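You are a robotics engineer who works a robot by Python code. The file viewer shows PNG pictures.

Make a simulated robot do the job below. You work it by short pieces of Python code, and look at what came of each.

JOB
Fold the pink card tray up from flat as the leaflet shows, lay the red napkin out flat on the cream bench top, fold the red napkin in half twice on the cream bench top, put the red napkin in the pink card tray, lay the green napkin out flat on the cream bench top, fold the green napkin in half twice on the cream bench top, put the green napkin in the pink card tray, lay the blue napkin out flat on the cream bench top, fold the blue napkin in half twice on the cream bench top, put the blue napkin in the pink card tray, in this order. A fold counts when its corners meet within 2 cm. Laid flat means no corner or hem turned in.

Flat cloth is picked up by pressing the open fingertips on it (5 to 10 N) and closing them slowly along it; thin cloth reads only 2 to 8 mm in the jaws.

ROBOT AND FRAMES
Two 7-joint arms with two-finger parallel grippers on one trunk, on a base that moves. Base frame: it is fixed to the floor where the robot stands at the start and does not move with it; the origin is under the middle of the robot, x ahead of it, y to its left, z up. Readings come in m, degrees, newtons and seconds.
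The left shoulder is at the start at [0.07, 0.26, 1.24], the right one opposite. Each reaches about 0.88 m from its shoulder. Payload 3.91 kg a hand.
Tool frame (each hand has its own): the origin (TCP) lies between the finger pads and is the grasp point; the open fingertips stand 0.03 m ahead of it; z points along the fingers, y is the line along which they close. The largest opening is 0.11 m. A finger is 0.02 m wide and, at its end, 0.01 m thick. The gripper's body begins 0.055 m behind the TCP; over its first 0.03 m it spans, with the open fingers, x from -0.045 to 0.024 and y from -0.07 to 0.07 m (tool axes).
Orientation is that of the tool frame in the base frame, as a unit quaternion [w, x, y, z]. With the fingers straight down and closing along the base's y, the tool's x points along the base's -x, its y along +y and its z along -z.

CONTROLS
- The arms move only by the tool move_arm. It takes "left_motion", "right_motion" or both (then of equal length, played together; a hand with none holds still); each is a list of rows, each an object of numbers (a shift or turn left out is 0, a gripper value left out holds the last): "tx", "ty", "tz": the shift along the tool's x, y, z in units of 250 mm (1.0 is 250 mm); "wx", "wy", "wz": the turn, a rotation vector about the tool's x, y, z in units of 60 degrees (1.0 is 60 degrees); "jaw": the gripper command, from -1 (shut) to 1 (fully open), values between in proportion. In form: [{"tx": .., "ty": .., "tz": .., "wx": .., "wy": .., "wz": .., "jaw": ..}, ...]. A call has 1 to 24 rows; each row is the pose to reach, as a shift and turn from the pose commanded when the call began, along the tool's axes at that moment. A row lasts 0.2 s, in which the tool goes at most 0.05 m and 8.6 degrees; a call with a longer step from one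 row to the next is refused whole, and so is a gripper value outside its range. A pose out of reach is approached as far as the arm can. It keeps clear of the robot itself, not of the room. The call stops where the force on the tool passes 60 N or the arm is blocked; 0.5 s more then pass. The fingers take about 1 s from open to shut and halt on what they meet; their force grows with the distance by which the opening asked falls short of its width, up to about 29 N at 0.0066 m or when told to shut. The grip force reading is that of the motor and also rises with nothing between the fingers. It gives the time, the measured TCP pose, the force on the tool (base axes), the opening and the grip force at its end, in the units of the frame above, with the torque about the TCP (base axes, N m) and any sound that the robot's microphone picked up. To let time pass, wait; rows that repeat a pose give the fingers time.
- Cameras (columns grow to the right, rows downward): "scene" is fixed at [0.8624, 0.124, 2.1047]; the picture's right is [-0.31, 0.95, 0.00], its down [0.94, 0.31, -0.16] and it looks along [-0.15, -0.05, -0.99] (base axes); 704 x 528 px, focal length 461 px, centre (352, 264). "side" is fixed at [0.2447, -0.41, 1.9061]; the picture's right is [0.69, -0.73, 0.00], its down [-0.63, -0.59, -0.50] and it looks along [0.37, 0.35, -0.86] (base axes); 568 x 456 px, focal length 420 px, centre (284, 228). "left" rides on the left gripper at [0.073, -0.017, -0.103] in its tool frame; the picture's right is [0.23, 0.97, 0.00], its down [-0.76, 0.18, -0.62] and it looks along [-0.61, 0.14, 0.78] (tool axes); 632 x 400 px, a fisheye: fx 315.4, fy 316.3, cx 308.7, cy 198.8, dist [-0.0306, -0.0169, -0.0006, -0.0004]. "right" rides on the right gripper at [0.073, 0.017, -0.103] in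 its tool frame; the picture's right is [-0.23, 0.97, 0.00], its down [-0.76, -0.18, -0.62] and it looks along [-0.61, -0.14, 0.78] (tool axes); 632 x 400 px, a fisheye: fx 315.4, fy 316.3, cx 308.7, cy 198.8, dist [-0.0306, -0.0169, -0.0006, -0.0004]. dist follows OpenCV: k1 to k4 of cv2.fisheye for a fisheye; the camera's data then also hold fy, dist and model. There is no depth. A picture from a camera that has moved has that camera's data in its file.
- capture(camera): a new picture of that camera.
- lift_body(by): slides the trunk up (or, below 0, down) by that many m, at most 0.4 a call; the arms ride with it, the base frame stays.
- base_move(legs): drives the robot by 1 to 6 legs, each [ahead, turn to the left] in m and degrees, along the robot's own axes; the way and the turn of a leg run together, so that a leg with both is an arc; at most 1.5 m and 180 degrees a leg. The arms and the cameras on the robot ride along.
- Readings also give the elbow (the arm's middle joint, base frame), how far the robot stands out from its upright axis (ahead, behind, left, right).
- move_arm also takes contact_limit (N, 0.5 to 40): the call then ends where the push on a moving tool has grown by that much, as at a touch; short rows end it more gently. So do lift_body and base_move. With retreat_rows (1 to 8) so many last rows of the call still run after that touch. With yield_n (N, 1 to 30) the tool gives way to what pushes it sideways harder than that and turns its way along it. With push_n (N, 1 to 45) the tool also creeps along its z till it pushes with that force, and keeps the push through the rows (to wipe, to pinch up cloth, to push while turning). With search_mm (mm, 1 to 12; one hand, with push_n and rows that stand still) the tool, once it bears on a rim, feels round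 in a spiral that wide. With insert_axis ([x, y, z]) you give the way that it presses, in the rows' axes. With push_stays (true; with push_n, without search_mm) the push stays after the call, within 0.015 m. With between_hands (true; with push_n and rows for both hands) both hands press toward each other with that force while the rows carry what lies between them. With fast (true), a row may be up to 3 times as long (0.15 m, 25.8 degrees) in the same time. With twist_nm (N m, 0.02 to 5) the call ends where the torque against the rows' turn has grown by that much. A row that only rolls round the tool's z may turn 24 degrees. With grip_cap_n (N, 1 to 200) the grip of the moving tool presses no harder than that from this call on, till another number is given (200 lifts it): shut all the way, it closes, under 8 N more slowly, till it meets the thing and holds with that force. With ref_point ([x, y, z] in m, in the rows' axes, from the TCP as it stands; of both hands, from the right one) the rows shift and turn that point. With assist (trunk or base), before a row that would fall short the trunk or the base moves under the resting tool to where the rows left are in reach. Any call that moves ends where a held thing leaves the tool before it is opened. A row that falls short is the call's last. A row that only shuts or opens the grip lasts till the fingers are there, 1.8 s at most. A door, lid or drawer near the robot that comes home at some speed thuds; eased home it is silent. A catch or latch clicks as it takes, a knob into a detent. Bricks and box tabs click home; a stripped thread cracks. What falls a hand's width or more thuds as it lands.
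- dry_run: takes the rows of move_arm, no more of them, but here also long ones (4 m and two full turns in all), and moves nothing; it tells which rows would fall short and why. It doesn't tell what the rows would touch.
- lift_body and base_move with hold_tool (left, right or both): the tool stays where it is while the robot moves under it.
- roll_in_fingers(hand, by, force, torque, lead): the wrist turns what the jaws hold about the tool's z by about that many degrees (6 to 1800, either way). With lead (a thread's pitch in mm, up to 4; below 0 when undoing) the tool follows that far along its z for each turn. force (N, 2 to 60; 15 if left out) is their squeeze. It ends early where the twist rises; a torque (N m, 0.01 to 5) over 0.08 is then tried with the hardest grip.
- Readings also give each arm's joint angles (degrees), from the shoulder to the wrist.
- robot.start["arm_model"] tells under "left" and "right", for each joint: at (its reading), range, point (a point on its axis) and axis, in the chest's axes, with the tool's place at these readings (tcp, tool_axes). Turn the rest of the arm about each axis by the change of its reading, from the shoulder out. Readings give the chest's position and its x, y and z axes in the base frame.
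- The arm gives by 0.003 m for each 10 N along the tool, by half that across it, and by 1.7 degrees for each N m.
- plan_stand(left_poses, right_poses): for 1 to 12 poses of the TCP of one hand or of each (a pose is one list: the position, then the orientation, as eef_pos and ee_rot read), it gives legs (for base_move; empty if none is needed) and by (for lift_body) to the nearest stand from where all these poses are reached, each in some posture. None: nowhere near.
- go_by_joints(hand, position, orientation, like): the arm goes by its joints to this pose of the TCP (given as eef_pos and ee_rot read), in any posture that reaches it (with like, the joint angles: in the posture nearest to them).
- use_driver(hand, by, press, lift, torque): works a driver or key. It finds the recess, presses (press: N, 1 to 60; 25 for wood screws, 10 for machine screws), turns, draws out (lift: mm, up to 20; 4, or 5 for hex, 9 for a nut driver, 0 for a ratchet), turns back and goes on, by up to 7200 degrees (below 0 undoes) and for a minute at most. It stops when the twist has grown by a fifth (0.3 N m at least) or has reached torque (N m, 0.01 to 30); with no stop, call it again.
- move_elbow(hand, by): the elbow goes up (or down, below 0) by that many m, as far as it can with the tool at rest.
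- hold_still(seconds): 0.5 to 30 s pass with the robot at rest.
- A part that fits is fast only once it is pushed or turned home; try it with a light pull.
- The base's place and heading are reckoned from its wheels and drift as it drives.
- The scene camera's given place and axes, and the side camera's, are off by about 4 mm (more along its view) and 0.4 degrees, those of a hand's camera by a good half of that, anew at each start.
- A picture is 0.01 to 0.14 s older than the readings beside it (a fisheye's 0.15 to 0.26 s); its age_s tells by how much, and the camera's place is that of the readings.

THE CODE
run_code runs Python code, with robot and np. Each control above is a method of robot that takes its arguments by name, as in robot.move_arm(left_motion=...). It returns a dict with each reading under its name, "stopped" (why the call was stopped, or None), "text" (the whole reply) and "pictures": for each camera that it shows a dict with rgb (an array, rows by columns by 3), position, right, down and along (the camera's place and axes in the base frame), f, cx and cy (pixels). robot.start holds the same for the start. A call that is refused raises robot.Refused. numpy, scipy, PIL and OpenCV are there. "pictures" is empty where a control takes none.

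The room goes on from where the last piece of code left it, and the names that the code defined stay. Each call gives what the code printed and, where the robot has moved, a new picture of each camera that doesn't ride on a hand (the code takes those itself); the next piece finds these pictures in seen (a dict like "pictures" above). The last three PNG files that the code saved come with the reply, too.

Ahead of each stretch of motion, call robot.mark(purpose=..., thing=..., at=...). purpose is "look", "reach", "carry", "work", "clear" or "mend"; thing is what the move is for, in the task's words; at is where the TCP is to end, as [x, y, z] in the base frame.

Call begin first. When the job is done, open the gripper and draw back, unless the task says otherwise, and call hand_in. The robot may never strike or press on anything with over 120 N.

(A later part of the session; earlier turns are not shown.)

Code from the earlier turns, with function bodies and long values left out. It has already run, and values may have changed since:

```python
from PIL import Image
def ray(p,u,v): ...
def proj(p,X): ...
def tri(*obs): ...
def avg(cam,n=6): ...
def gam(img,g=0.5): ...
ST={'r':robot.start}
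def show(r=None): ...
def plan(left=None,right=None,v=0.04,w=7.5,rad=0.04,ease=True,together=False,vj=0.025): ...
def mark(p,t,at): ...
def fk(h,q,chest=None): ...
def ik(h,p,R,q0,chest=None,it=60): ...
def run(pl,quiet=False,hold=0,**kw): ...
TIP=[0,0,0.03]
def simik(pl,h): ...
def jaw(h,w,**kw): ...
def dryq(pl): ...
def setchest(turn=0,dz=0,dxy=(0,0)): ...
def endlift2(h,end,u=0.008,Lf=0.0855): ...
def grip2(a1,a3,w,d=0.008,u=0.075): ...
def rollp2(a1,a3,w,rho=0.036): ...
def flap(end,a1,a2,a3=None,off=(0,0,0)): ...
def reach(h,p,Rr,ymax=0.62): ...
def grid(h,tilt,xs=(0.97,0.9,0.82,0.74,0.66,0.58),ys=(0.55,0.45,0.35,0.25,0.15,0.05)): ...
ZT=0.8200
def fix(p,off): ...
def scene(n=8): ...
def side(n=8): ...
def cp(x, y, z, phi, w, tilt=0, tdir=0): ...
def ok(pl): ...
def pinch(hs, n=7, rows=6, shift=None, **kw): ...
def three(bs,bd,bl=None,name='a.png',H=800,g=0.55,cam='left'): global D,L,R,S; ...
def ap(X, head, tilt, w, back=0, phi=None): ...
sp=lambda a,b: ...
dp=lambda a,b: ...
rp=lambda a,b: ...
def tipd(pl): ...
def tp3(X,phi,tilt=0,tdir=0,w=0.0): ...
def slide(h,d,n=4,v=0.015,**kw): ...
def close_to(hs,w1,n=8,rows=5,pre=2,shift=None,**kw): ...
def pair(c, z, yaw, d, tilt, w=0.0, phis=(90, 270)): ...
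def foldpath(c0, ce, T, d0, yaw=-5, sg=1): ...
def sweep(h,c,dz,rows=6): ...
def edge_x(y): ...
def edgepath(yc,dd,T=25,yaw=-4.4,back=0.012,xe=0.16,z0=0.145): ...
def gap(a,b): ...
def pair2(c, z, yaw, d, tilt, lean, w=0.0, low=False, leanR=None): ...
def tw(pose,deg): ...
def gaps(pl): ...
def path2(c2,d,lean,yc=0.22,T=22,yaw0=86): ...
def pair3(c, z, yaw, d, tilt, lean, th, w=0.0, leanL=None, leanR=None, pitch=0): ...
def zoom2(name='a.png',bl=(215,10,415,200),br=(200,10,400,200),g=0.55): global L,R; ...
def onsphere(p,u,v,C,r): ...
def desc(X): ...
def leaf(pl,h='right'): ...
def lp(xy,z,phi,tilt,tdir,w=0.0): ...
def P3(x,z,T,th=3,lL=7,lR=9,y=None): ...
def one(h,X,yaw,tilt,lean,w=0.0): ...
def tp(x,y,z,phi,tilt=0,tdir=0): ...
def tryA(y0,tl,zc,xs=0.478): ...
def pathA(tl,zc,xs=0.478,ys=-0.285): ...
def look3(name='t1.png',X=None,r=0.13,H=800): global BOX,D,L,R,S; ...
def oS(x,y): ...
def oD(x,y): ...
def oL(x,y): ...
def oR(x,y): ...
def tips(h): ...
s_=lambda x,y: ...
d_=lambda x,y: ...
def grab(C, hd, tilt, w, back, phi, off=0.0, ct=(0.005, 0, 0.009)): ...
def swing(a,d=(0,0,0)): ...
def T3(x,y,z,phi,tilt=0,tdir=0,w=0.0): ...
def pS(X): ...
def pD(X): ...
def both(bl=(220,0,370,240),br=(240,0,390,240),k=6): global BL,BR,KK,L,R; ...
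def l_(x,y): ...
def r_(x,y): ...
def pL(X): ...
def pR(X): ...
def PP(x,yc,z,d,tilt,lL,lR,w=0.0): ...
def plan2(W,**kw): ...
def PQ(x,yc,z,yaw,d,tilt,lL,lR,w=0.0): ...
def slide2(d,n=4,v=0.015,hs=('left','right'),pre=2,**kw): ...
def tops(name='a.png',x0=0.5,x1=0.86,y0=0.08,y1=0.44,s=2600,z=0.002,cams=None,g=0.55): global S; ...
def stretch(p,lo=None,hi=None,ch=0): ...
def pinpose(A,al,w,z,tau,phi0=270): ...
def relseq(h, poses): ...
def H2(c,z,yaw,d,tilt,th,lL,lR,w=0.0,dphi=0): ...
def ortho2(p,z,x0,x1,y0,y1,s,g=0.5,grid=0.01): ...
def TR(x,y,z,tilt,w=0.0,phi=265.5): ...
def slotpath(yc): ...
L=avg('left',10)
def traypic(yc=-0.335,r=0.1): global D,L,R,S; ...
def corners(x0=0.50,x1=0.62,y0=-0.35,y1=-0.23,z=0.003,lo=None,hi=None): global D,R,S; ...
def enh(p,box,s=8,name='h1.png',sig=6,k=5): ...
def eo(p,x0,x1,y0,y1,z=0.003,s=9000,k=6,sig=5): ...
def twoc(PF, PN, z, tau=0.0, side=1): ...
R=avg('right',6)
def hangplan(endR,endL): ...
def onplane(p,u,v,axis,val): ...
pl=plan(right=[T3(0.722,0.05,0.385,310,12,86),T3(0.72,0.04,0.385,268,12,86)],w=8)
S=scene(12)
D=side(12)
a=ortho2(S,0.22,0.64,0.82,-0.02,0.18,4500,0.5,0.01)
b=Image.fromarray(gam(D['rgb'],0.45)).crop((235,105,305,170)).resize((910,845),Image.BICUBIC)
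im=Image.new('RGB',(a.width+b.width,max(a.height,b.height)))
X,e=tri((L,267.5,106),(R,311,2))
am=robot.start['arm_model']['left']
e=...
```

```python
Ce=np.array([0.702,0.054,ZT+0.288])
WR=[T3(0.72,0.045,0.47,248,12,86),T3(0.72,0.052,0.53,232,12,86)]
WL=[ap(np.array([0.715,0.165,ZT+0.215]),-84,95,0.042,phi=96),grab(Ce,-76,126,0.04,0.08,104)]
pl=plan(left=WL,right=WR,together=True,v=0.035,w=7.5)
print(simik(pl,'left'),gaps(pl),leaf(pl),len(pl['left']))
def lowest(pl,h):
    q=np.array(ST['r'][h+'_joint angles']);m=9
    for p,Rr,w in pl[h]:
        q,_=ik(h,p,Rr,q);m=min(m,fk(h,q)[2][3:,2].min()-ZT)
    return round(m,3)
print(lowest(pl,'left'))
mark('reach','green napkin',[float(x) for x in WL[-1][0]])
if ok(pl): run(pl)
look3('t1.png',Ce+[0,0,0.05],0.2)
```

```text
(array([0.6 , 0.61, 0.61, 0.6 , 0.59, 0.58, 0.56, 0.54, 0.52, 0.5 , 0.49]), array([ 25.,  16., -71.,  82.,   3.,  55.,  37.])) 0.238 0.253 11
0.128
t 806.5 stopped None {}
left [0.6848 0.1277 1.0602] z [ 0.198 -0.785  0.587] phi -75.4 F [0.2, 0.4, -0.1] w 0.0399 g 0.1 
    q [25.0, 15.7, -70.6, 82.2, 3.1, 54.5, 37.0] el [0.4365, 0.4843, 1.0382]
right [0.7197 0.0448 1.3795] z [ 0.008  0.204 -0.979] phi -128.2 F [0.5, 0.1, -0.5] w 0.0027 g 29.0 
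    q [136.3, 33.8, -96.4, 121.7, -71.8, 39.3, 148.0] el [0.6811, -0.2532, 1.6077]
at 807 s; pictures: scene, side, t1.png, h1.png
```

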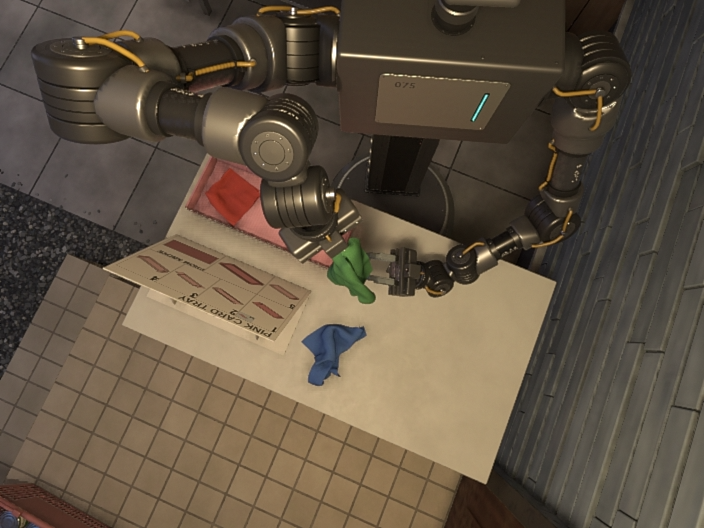

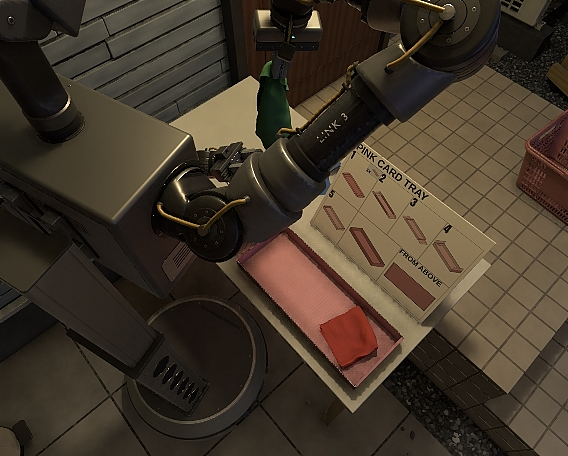

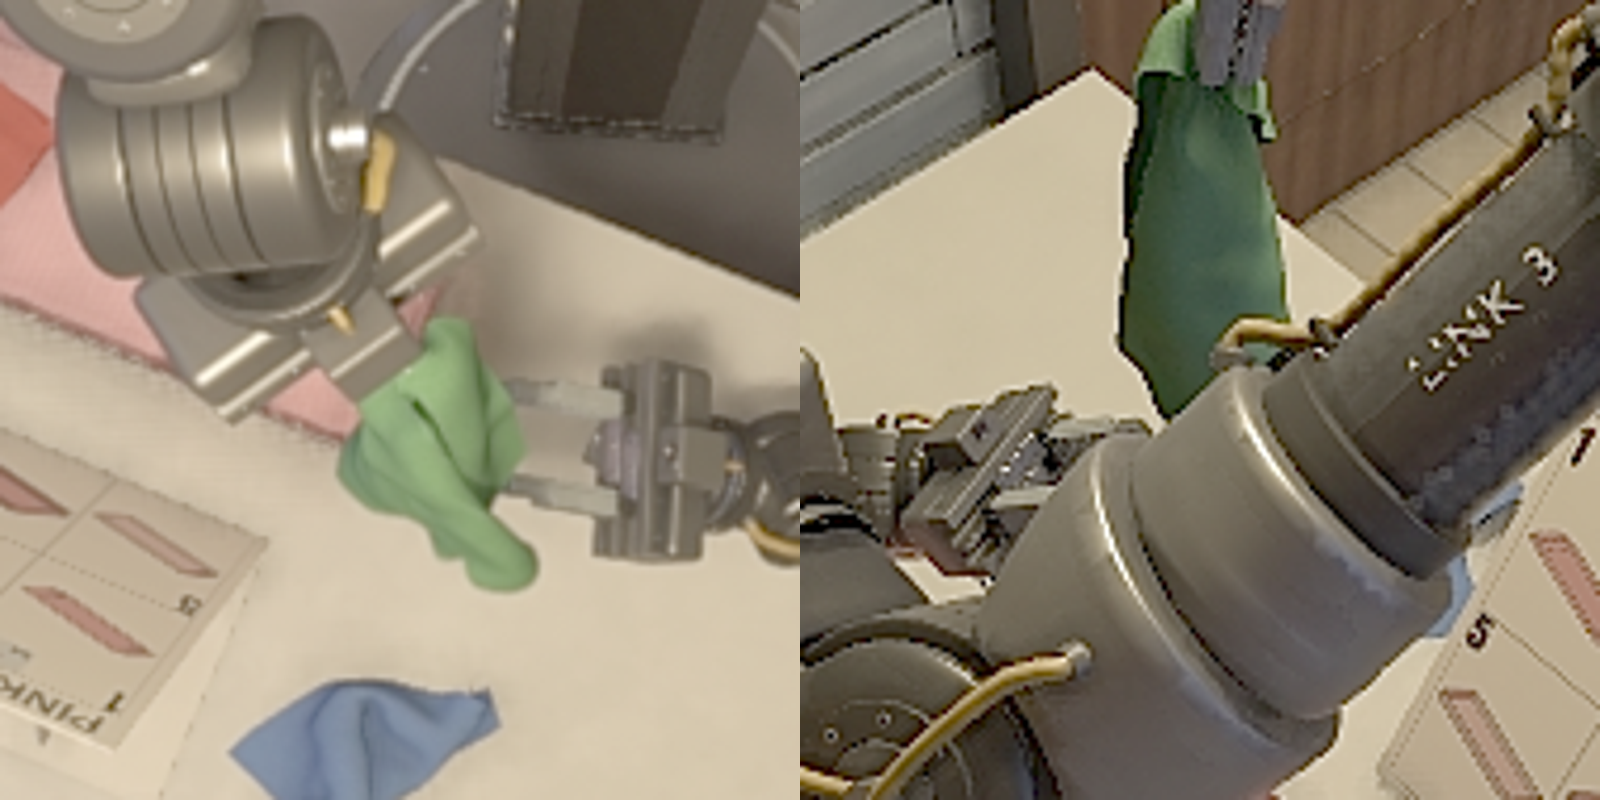

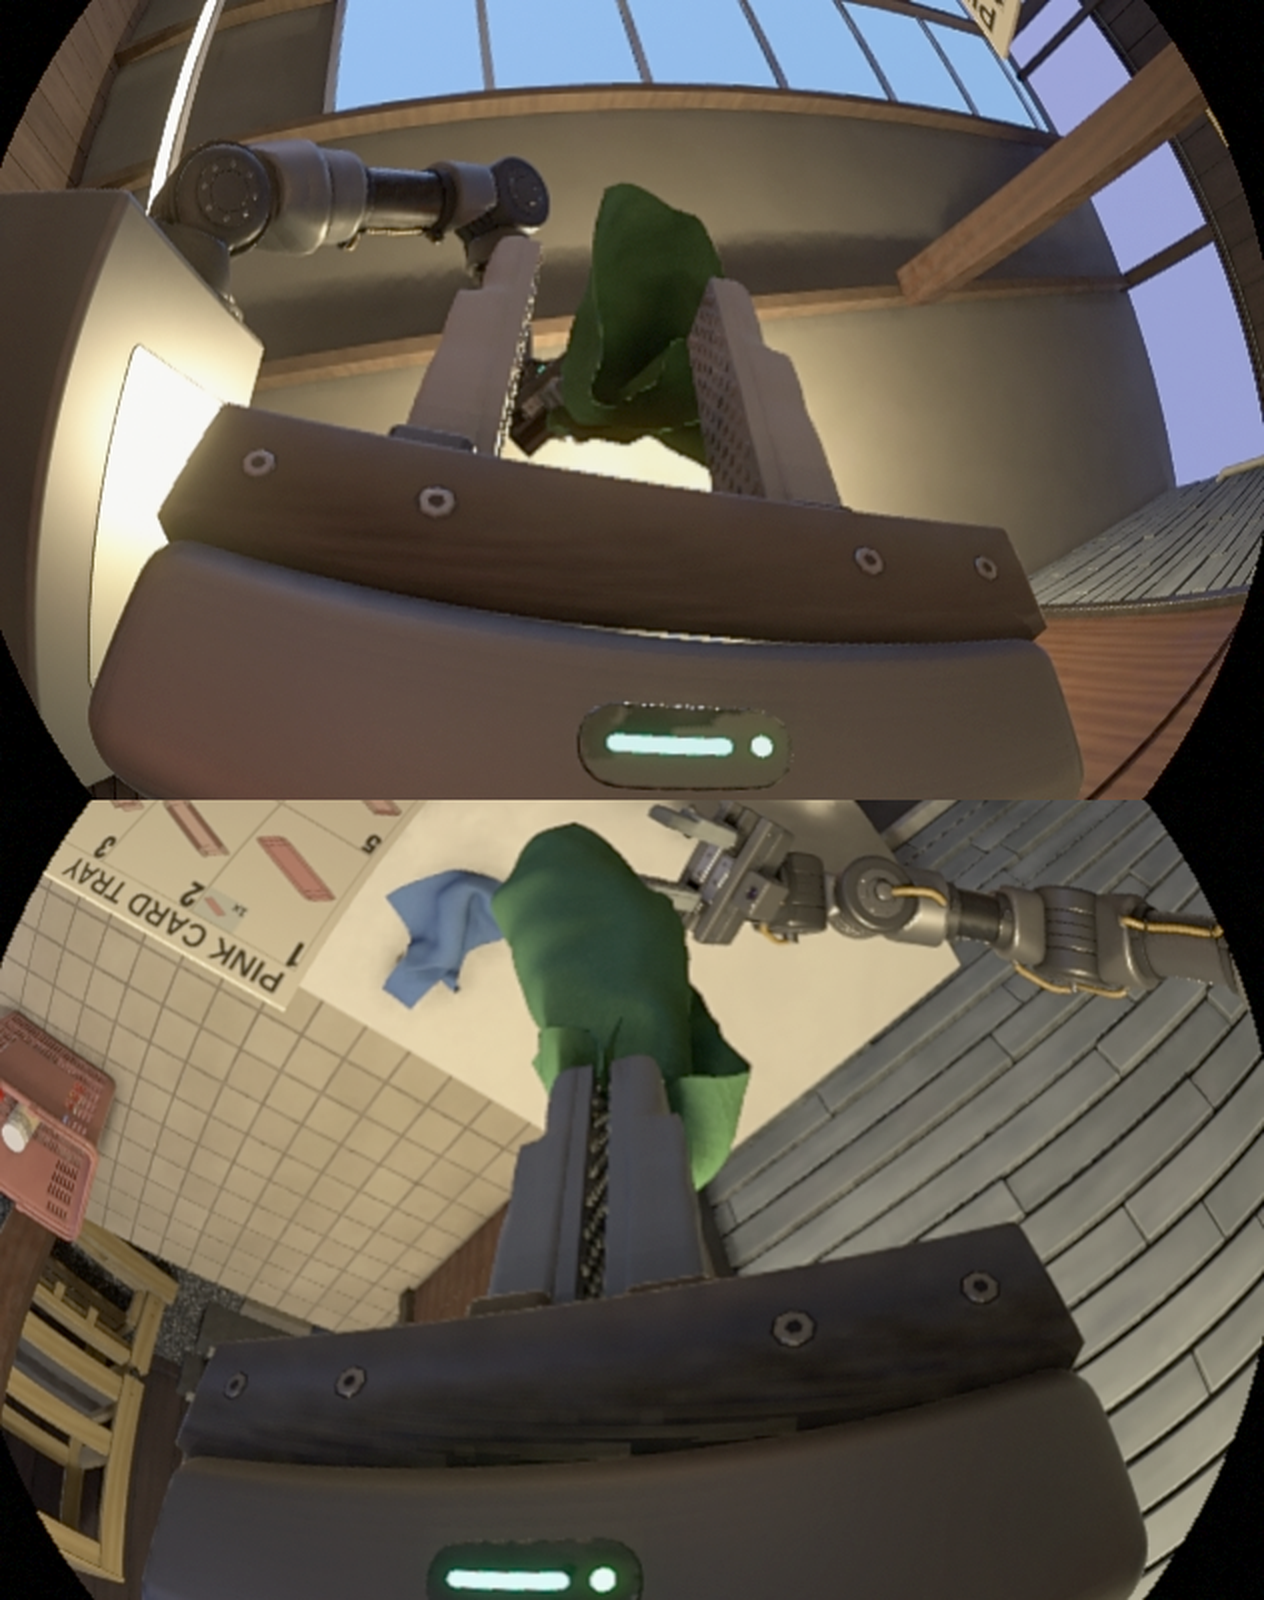

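```python
L=avg('left',10);R=avg('right',6)
a=Image.fromarray(gam(L['rgb'],0.4)).crop((255,75,385,235)).resize((910,1120),Image.LANCZOS)
b=Image.fromarray(gam(R['rgb'],0.5)).crop((235,0,365,160)).resize((910,1120),Image.LANCZOS)
im=Image.new('RGB',(1820,1120));im.paste(a,(0,0));im.paste(b,(910,0));im.save('h1.png')
print(proj(L,Ce),proj(R,Ce))
for z in (0.27,0.288,0.30,0.32):
    o,d=ray(R,287,11.5);X=o+d*(ZT+z-o[2])/d[2];print(z,X.round(4),proj(L,X))
```

```text
[309.1462  98.281 ] [287.3376  14.7874]
0.27 [0.7009 0.0548 1.09  ] [313.1328  83.1998]
0.288 [0.699  0.0511 1.108 ] [303.9812  94.5178]
0.3 [0.6976 0.0487 1.12  ] [298.6791 101.1558]
0.32 [0.6954 0.0446 1.14  ] [290.9986 110.8772]
at 807 s; pictures: h1.png
```

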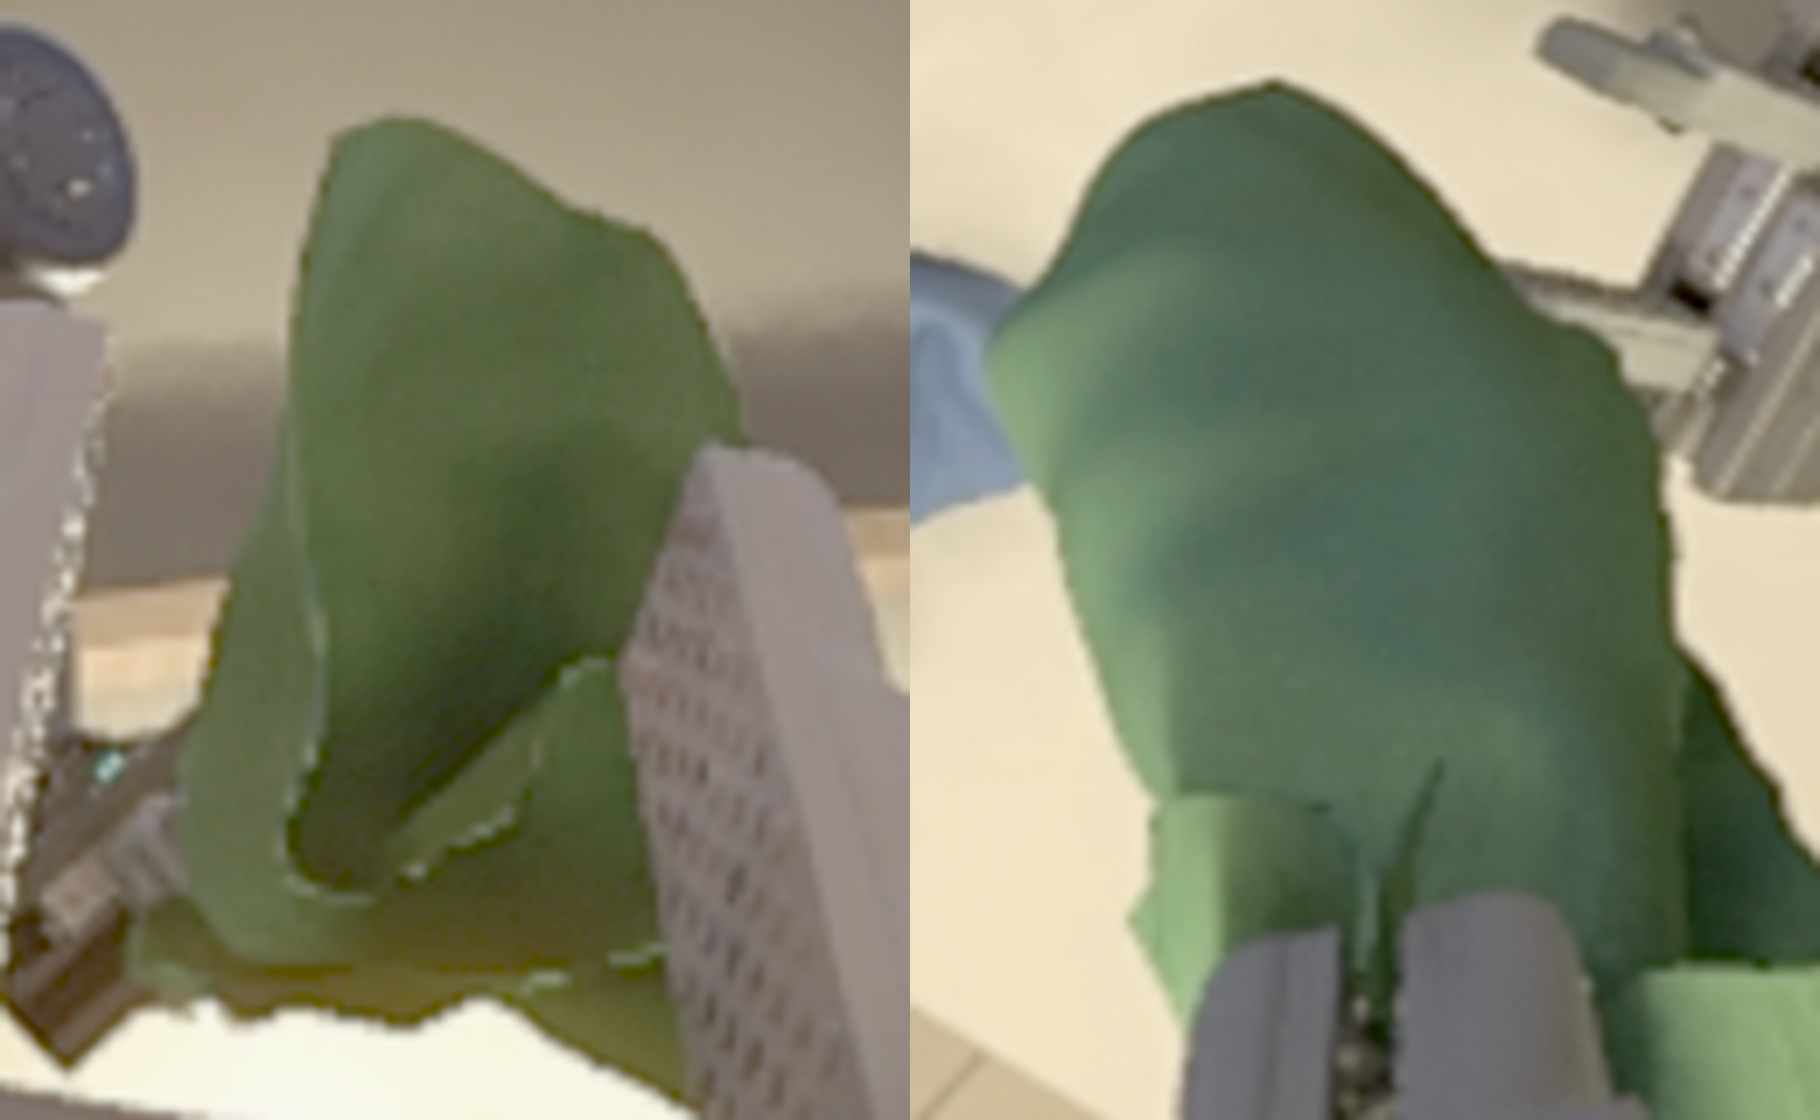

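```python
X,e=tri((L,302.6,95),(R,287.3,11.5));print(X-[0,0,ZT],e)
Cg=X
WL=[grab(Cg,-71,127,0.036,0.035,109,-0.003),grab(Cg,-69,128,0.032,0.0,111,-0.003)]
pl=plan(left=WL,v=0.025,rad=0.015)
print(lowest(pl,'left'))
mark('reach','green napkin',[float(x) for x in WL[-1][0]])
if ok(pl): run(pl)
L=avg('left',6);R=avg('right',4)
a=Image.fromarray(gam(L['rgb'],0.4)).crop((235,55,395,235)).resize((960,1080),Image.LANCZOS)
b=Image.fromarray(gam(R['rgb'],0.5)).crop((225,0,385,180)).resize((960,1080),Image.LANCZOS)
im=Image.new('RGB',(1920,1080));im.paste(a,(0,0));im.paste(b,(960,0));im.save('h1.png');print(proj(L,Cg),proj(R,Cg))
```

```text
[0.6985 0.051  0.289 ] [0.0002, 0.0002]
0.134
t 808.7 stopped None {}
left [0.6999 0.0601 1.108 ] z [ 0.283 -0.735  0.616] phi -69.0 F [0.3, -0.1, -0.1] w 0.0321 g 0.1 
    q [23.7, 7.7, -69.6, 85.7, 5.9, 42.8, 32.3] el [0.4426, 0.4341, 1.0299]
right [0.7195 0.0447 1.3794] z [ 0.008  0.204 -0.979] phi -128.1 F [-1.2, -1.0, -0.5] w 0.0027 g 30.2 
    q [136.3, 33.8, -96.4, 121.7, -71.8, 39.3, 147.9] el [0.6811, -0.2532, 1.6077]
[302.1625 164.5242] [287.4635  11.281 ]
at 809 s; pictures: scene, side, h1.png
```

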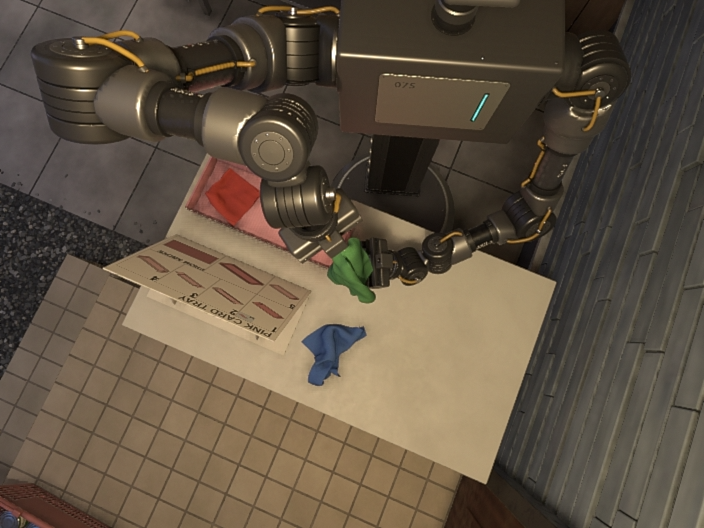

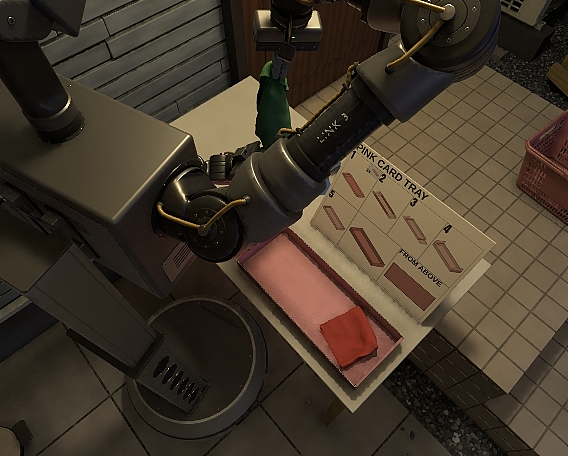

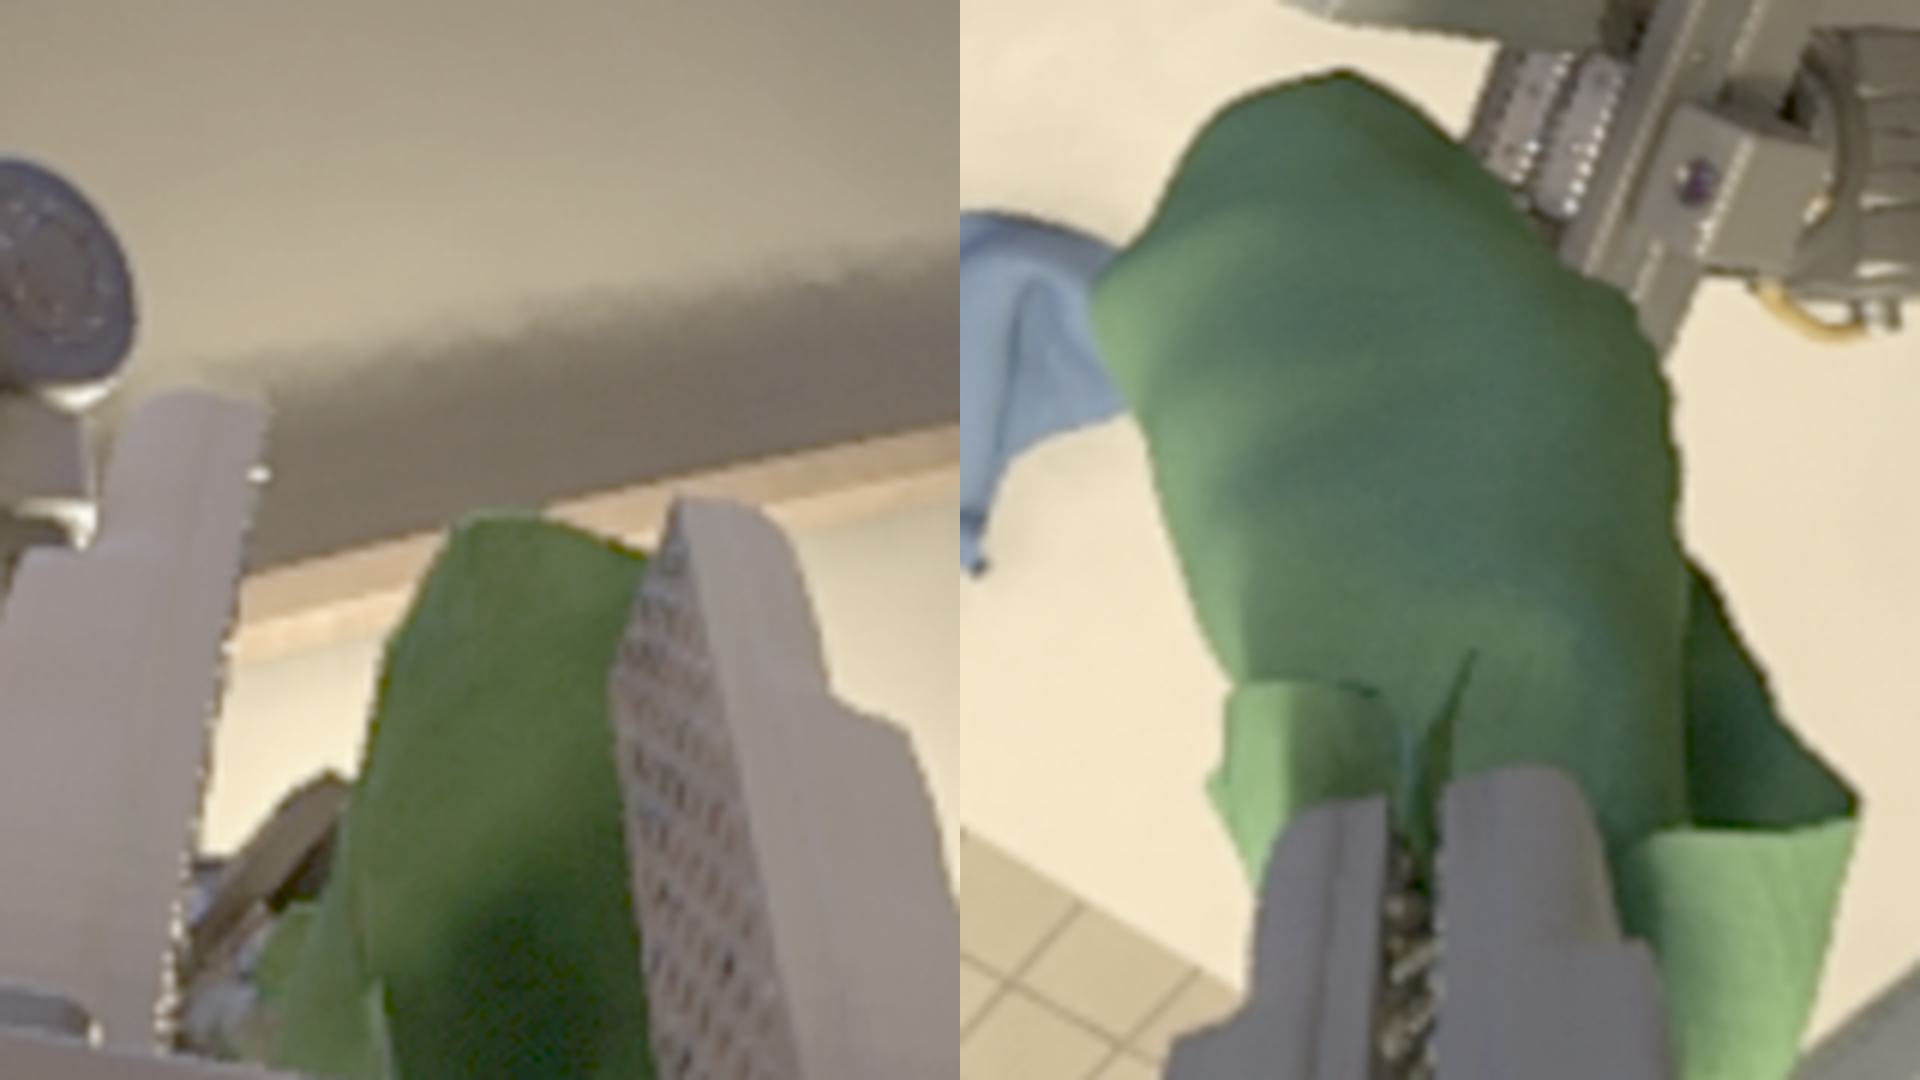

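```python
jaw('left',0);show()
L=avg('left',6);R=avg('right',4)
a=Image.fromarray(gam(L['rgb'],0.4)).crop((235,55,395,235)).resize((960,1080),Image.LANCZOS)
b=Image.fromarray(gam(R['rgb'],0.5)).crop((225,0,385,180)).resize((960,1080),Image.LANCZOS)
im=Image.new('RGB',(1920,1080));im.paste(a,(0,0));im.paste(b,(960,0));im.save('h1.png')
```

```text
t 809.5 stopped None {}
left [0.7001 0.0602 1.108 ] z [ 0.283 -0.735  0.616] phi -69.0 F [-0.1, 0.9, 0.5] w 0.0019 g 29.0 
    q [23.7, 7.6, -69.6, 85.7, 5.9, 42.8, 32.3] el [0.4466, 0.4337, 1.0284]
right [0.7195 0.0449 1.3795] z [ 0.008  0.204 -0.979] phi -128.1 F [-0.4, 0.5, 0.2] w 0.0027 g 28.9 
    q [136.3, 33.8, -96.4, 121.7, -71.8, 39.3, 147.9] el [0.6811, -0.2532, 1.6077]
at 810 s; pictures: scene, side, h1.png
```

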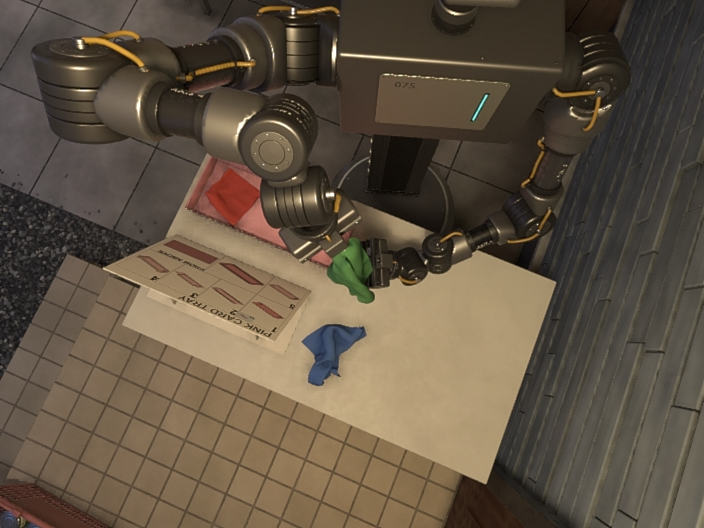

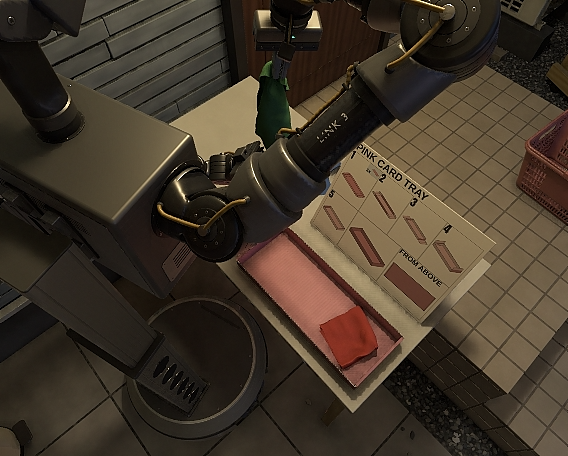

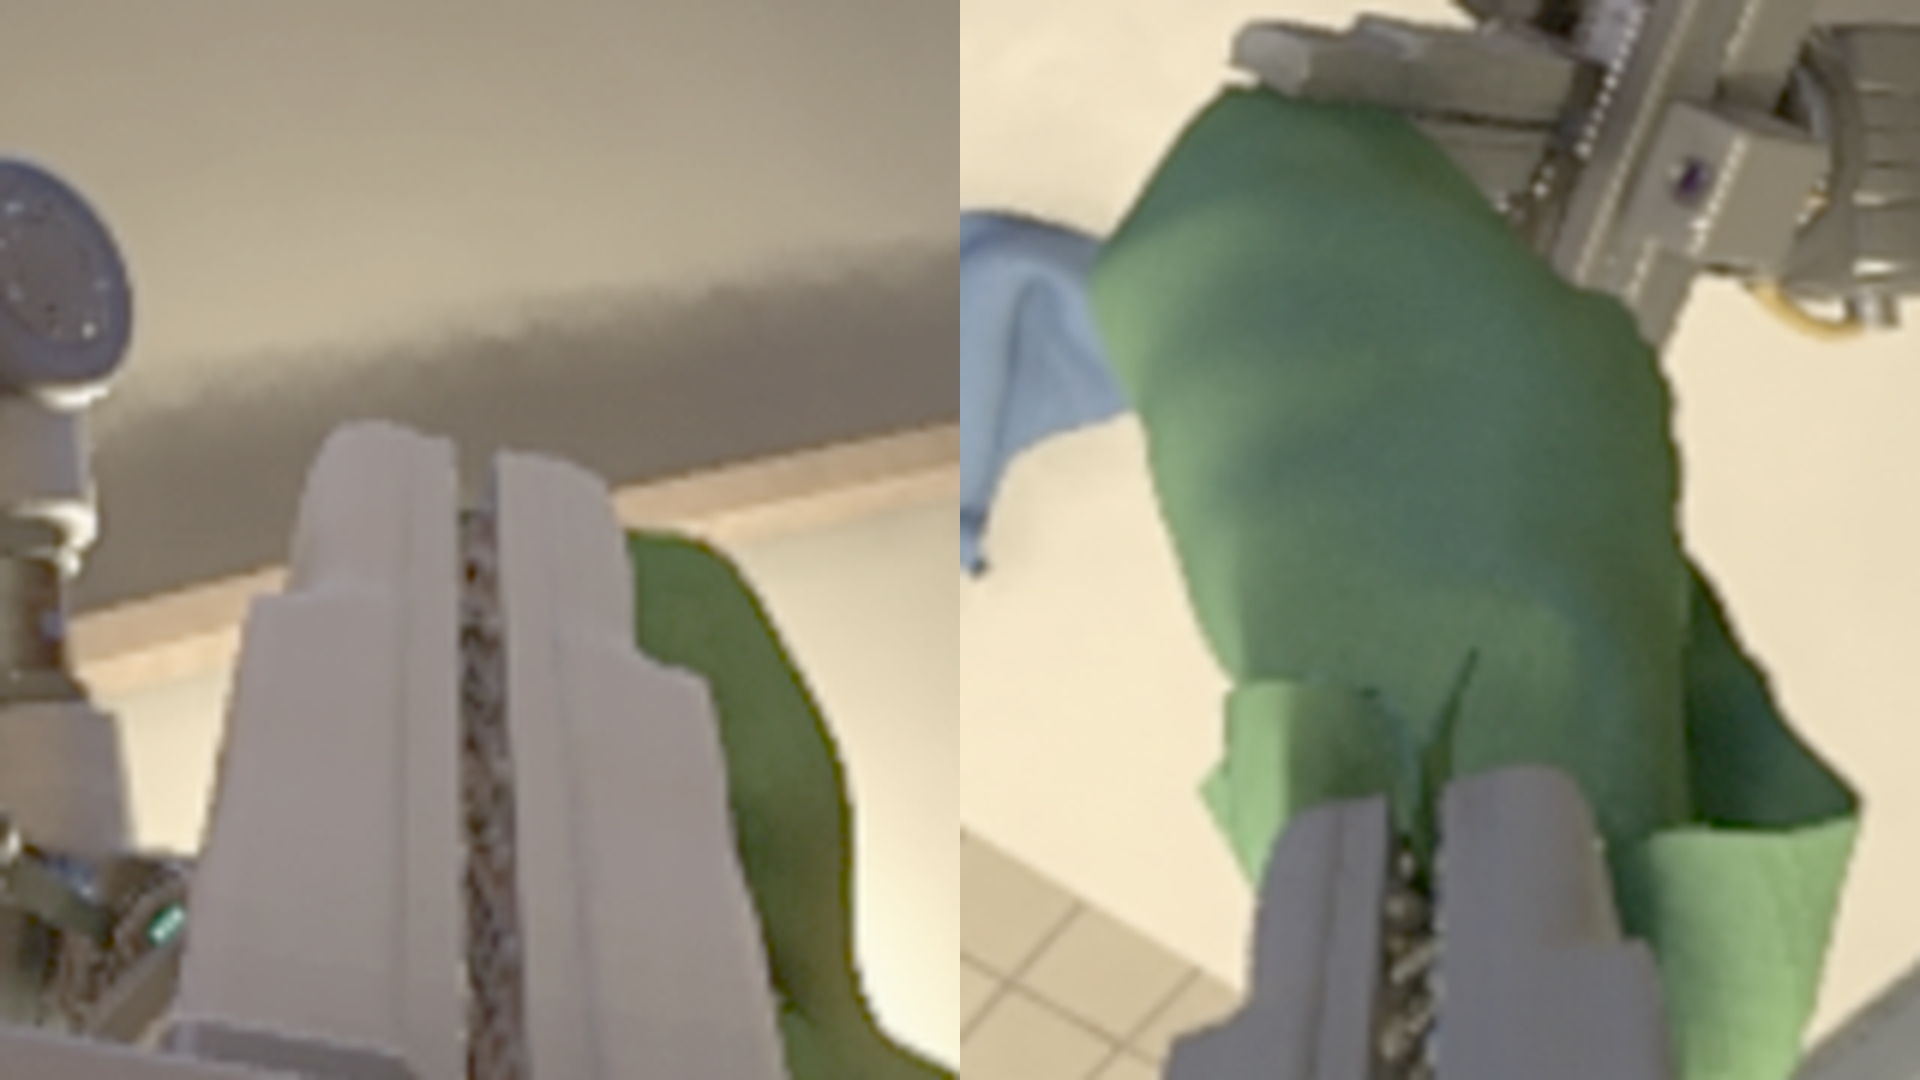

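```python
def A3(x,y,z,hd,tilt,w,phi=None): return ap(np.array([x,y,ZT+z]),hd,tilt,w,phi=hd+180 if phi is None else phi)
WL=[A3(0.705,0.11,0.32,-75,105,0),A3(0.703,0.185,0.35,-85,65,0),A3(0.70,0.245,0.378,-92,27,0),A3(0.70,0.275,0.385,-94,5,0)]
WR=[A3(0.72,0.03,0.49,85,15,0,236),A3(0.715,0.04,0.435,82,24,0,243),A3(0.71,0.075,0.36,80,36,0,250),A3(0.705,0.13,0.275,77,50,0,255)]
pl=plan(left=WL,right=WR,together=True,v=0.04,w=8)
d=[np.linalg.norm((a[0]+a[1].apply(TIP))-(b[0]+b[1].apply(TIP))) for a,b in zip(pl['left'],pl['right'])]
print(np.round(d,3),simik(pl,'left'),gaps(pl),leaf(pl),len(pl['left']),dryq(pl))
```

```text
[0.215 0.2   0.189 0.18  0.175 0.171 0.167 0.164 0.163 0.161 0.16  0.161 0.163 0.166 0.168 0.172 0.178 0.182] (array([0.46, 0.5 , 0.54, 0.57, 0.6 , 0.61, 0.63, 0.64, 0.64, 0.64, 0.63, 0.62, 0.61, 0.59, 0.57, 0.55, 0.53, 0.53]), array([108.,  15., -88., 112., -84.,  20.,  81.])) 0.142 0.24 18 every row is in reach
at 810 s; pictures: scene, side
```

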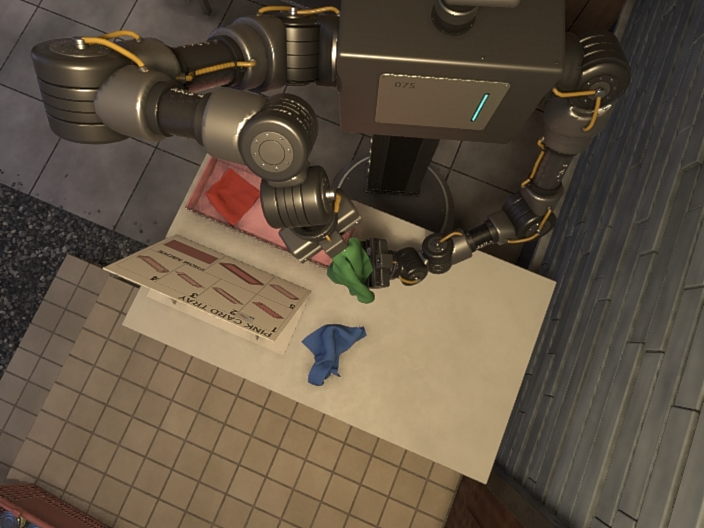

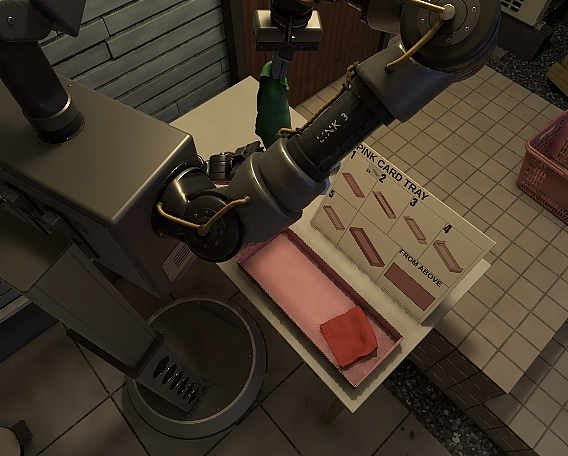

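```python
WL=[A3(0.72,0.07,0.32,-78,105,0),A3(0.73,0.125,0.35,-88,65,0),A3(0.72,0.21,0.378,-93,27,0),A3(0.70,0.275,0.385,-94,5,0)]
WR=[A3(0.725,0.005,0.50,85,15,0,236),A3(0.725,-0.015,0.445,82,24,0,243),A3(0.715,0.04,0.365,80,36,0,250),A3(0.705,0.13,0.275,77,50,0,255)]
pl=plan(left=WL,right=WR,together=True,v=0.04,w=8)
d=[np.linalg.norm((a[0]+a[1].apply(TIP))-(b[0]+b[1].apply(TIP))) for a,b in zip(pl['left'],pl['right'])]
print(np.round(d,3),simik(pl,'left'),gaps(pl),leaf(pl),len(pl['left']))
if ok(pl) and gaps(pl)>0.03 and leaf(pl)>0.1:
    mark('carry','green napkin',[0.70,0.278,ZT+0.415])
    run(pl,quiet=True)
    mark('clear','green napkin',[0.68,0.07,ZT+0.21])
    jaw('right',0.04)
    pl=plan(right=[A3(0.695,0.095,0.275,77,57,0.042,256),A3(0.68,0.10,0.20,76,70,0.042,256)],rad=0.03)
    print(leaf(pl))
    if ok(pl): run(pl)
    look3('t1.png',np.array([0.70,0.26,ZT+0.22]),0.2)
```

```text
[0.217 0.204 0.192 0.183 0.177 0.172 0.167 0.165 0.164 0.161 0.16  0.16  0.163 0.167 0.168 0.172 0.178 0.182] (array([0.45, 0.49, 0.52, 0.54, 0.56, 0.57, 0.58, 0.59, 0.59, 0.59, 0.59, 0.58, 0.57, 0.55, 0.55, 0.54, 0.53, 0.53]), array([108.,  15., -88., 112., -84.,  20.,  81.])) 0.142 0.233 18
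0.206
t 816.9 stopped None {}
left [0.7    0.2776 1.2363] z [-0.003 -0.09  -0.996] phi 86.4 F [0.0, -0.2, -0.4] w 0.0019 g 29.0 
    q [116.9, 15.0, -100.7, 113.2, -70.7, 23.1, 83.6] el [0.6011, 0.5238, 1.5358]
right [0.6725 0.0697 1.0297] z [ 0.224  0.911 -0.346] phi -103.9 F [-0.1, -0.6, 0.2] w 0.0425 g 0.0 
    q [56.9, 55.7, -119.6, 130.1, 25.0, -14.2, 42.4] el [0.6648, -0.376, 1.2322]
at 819 s; pictures: scene, side, t1.png, h1.png
```

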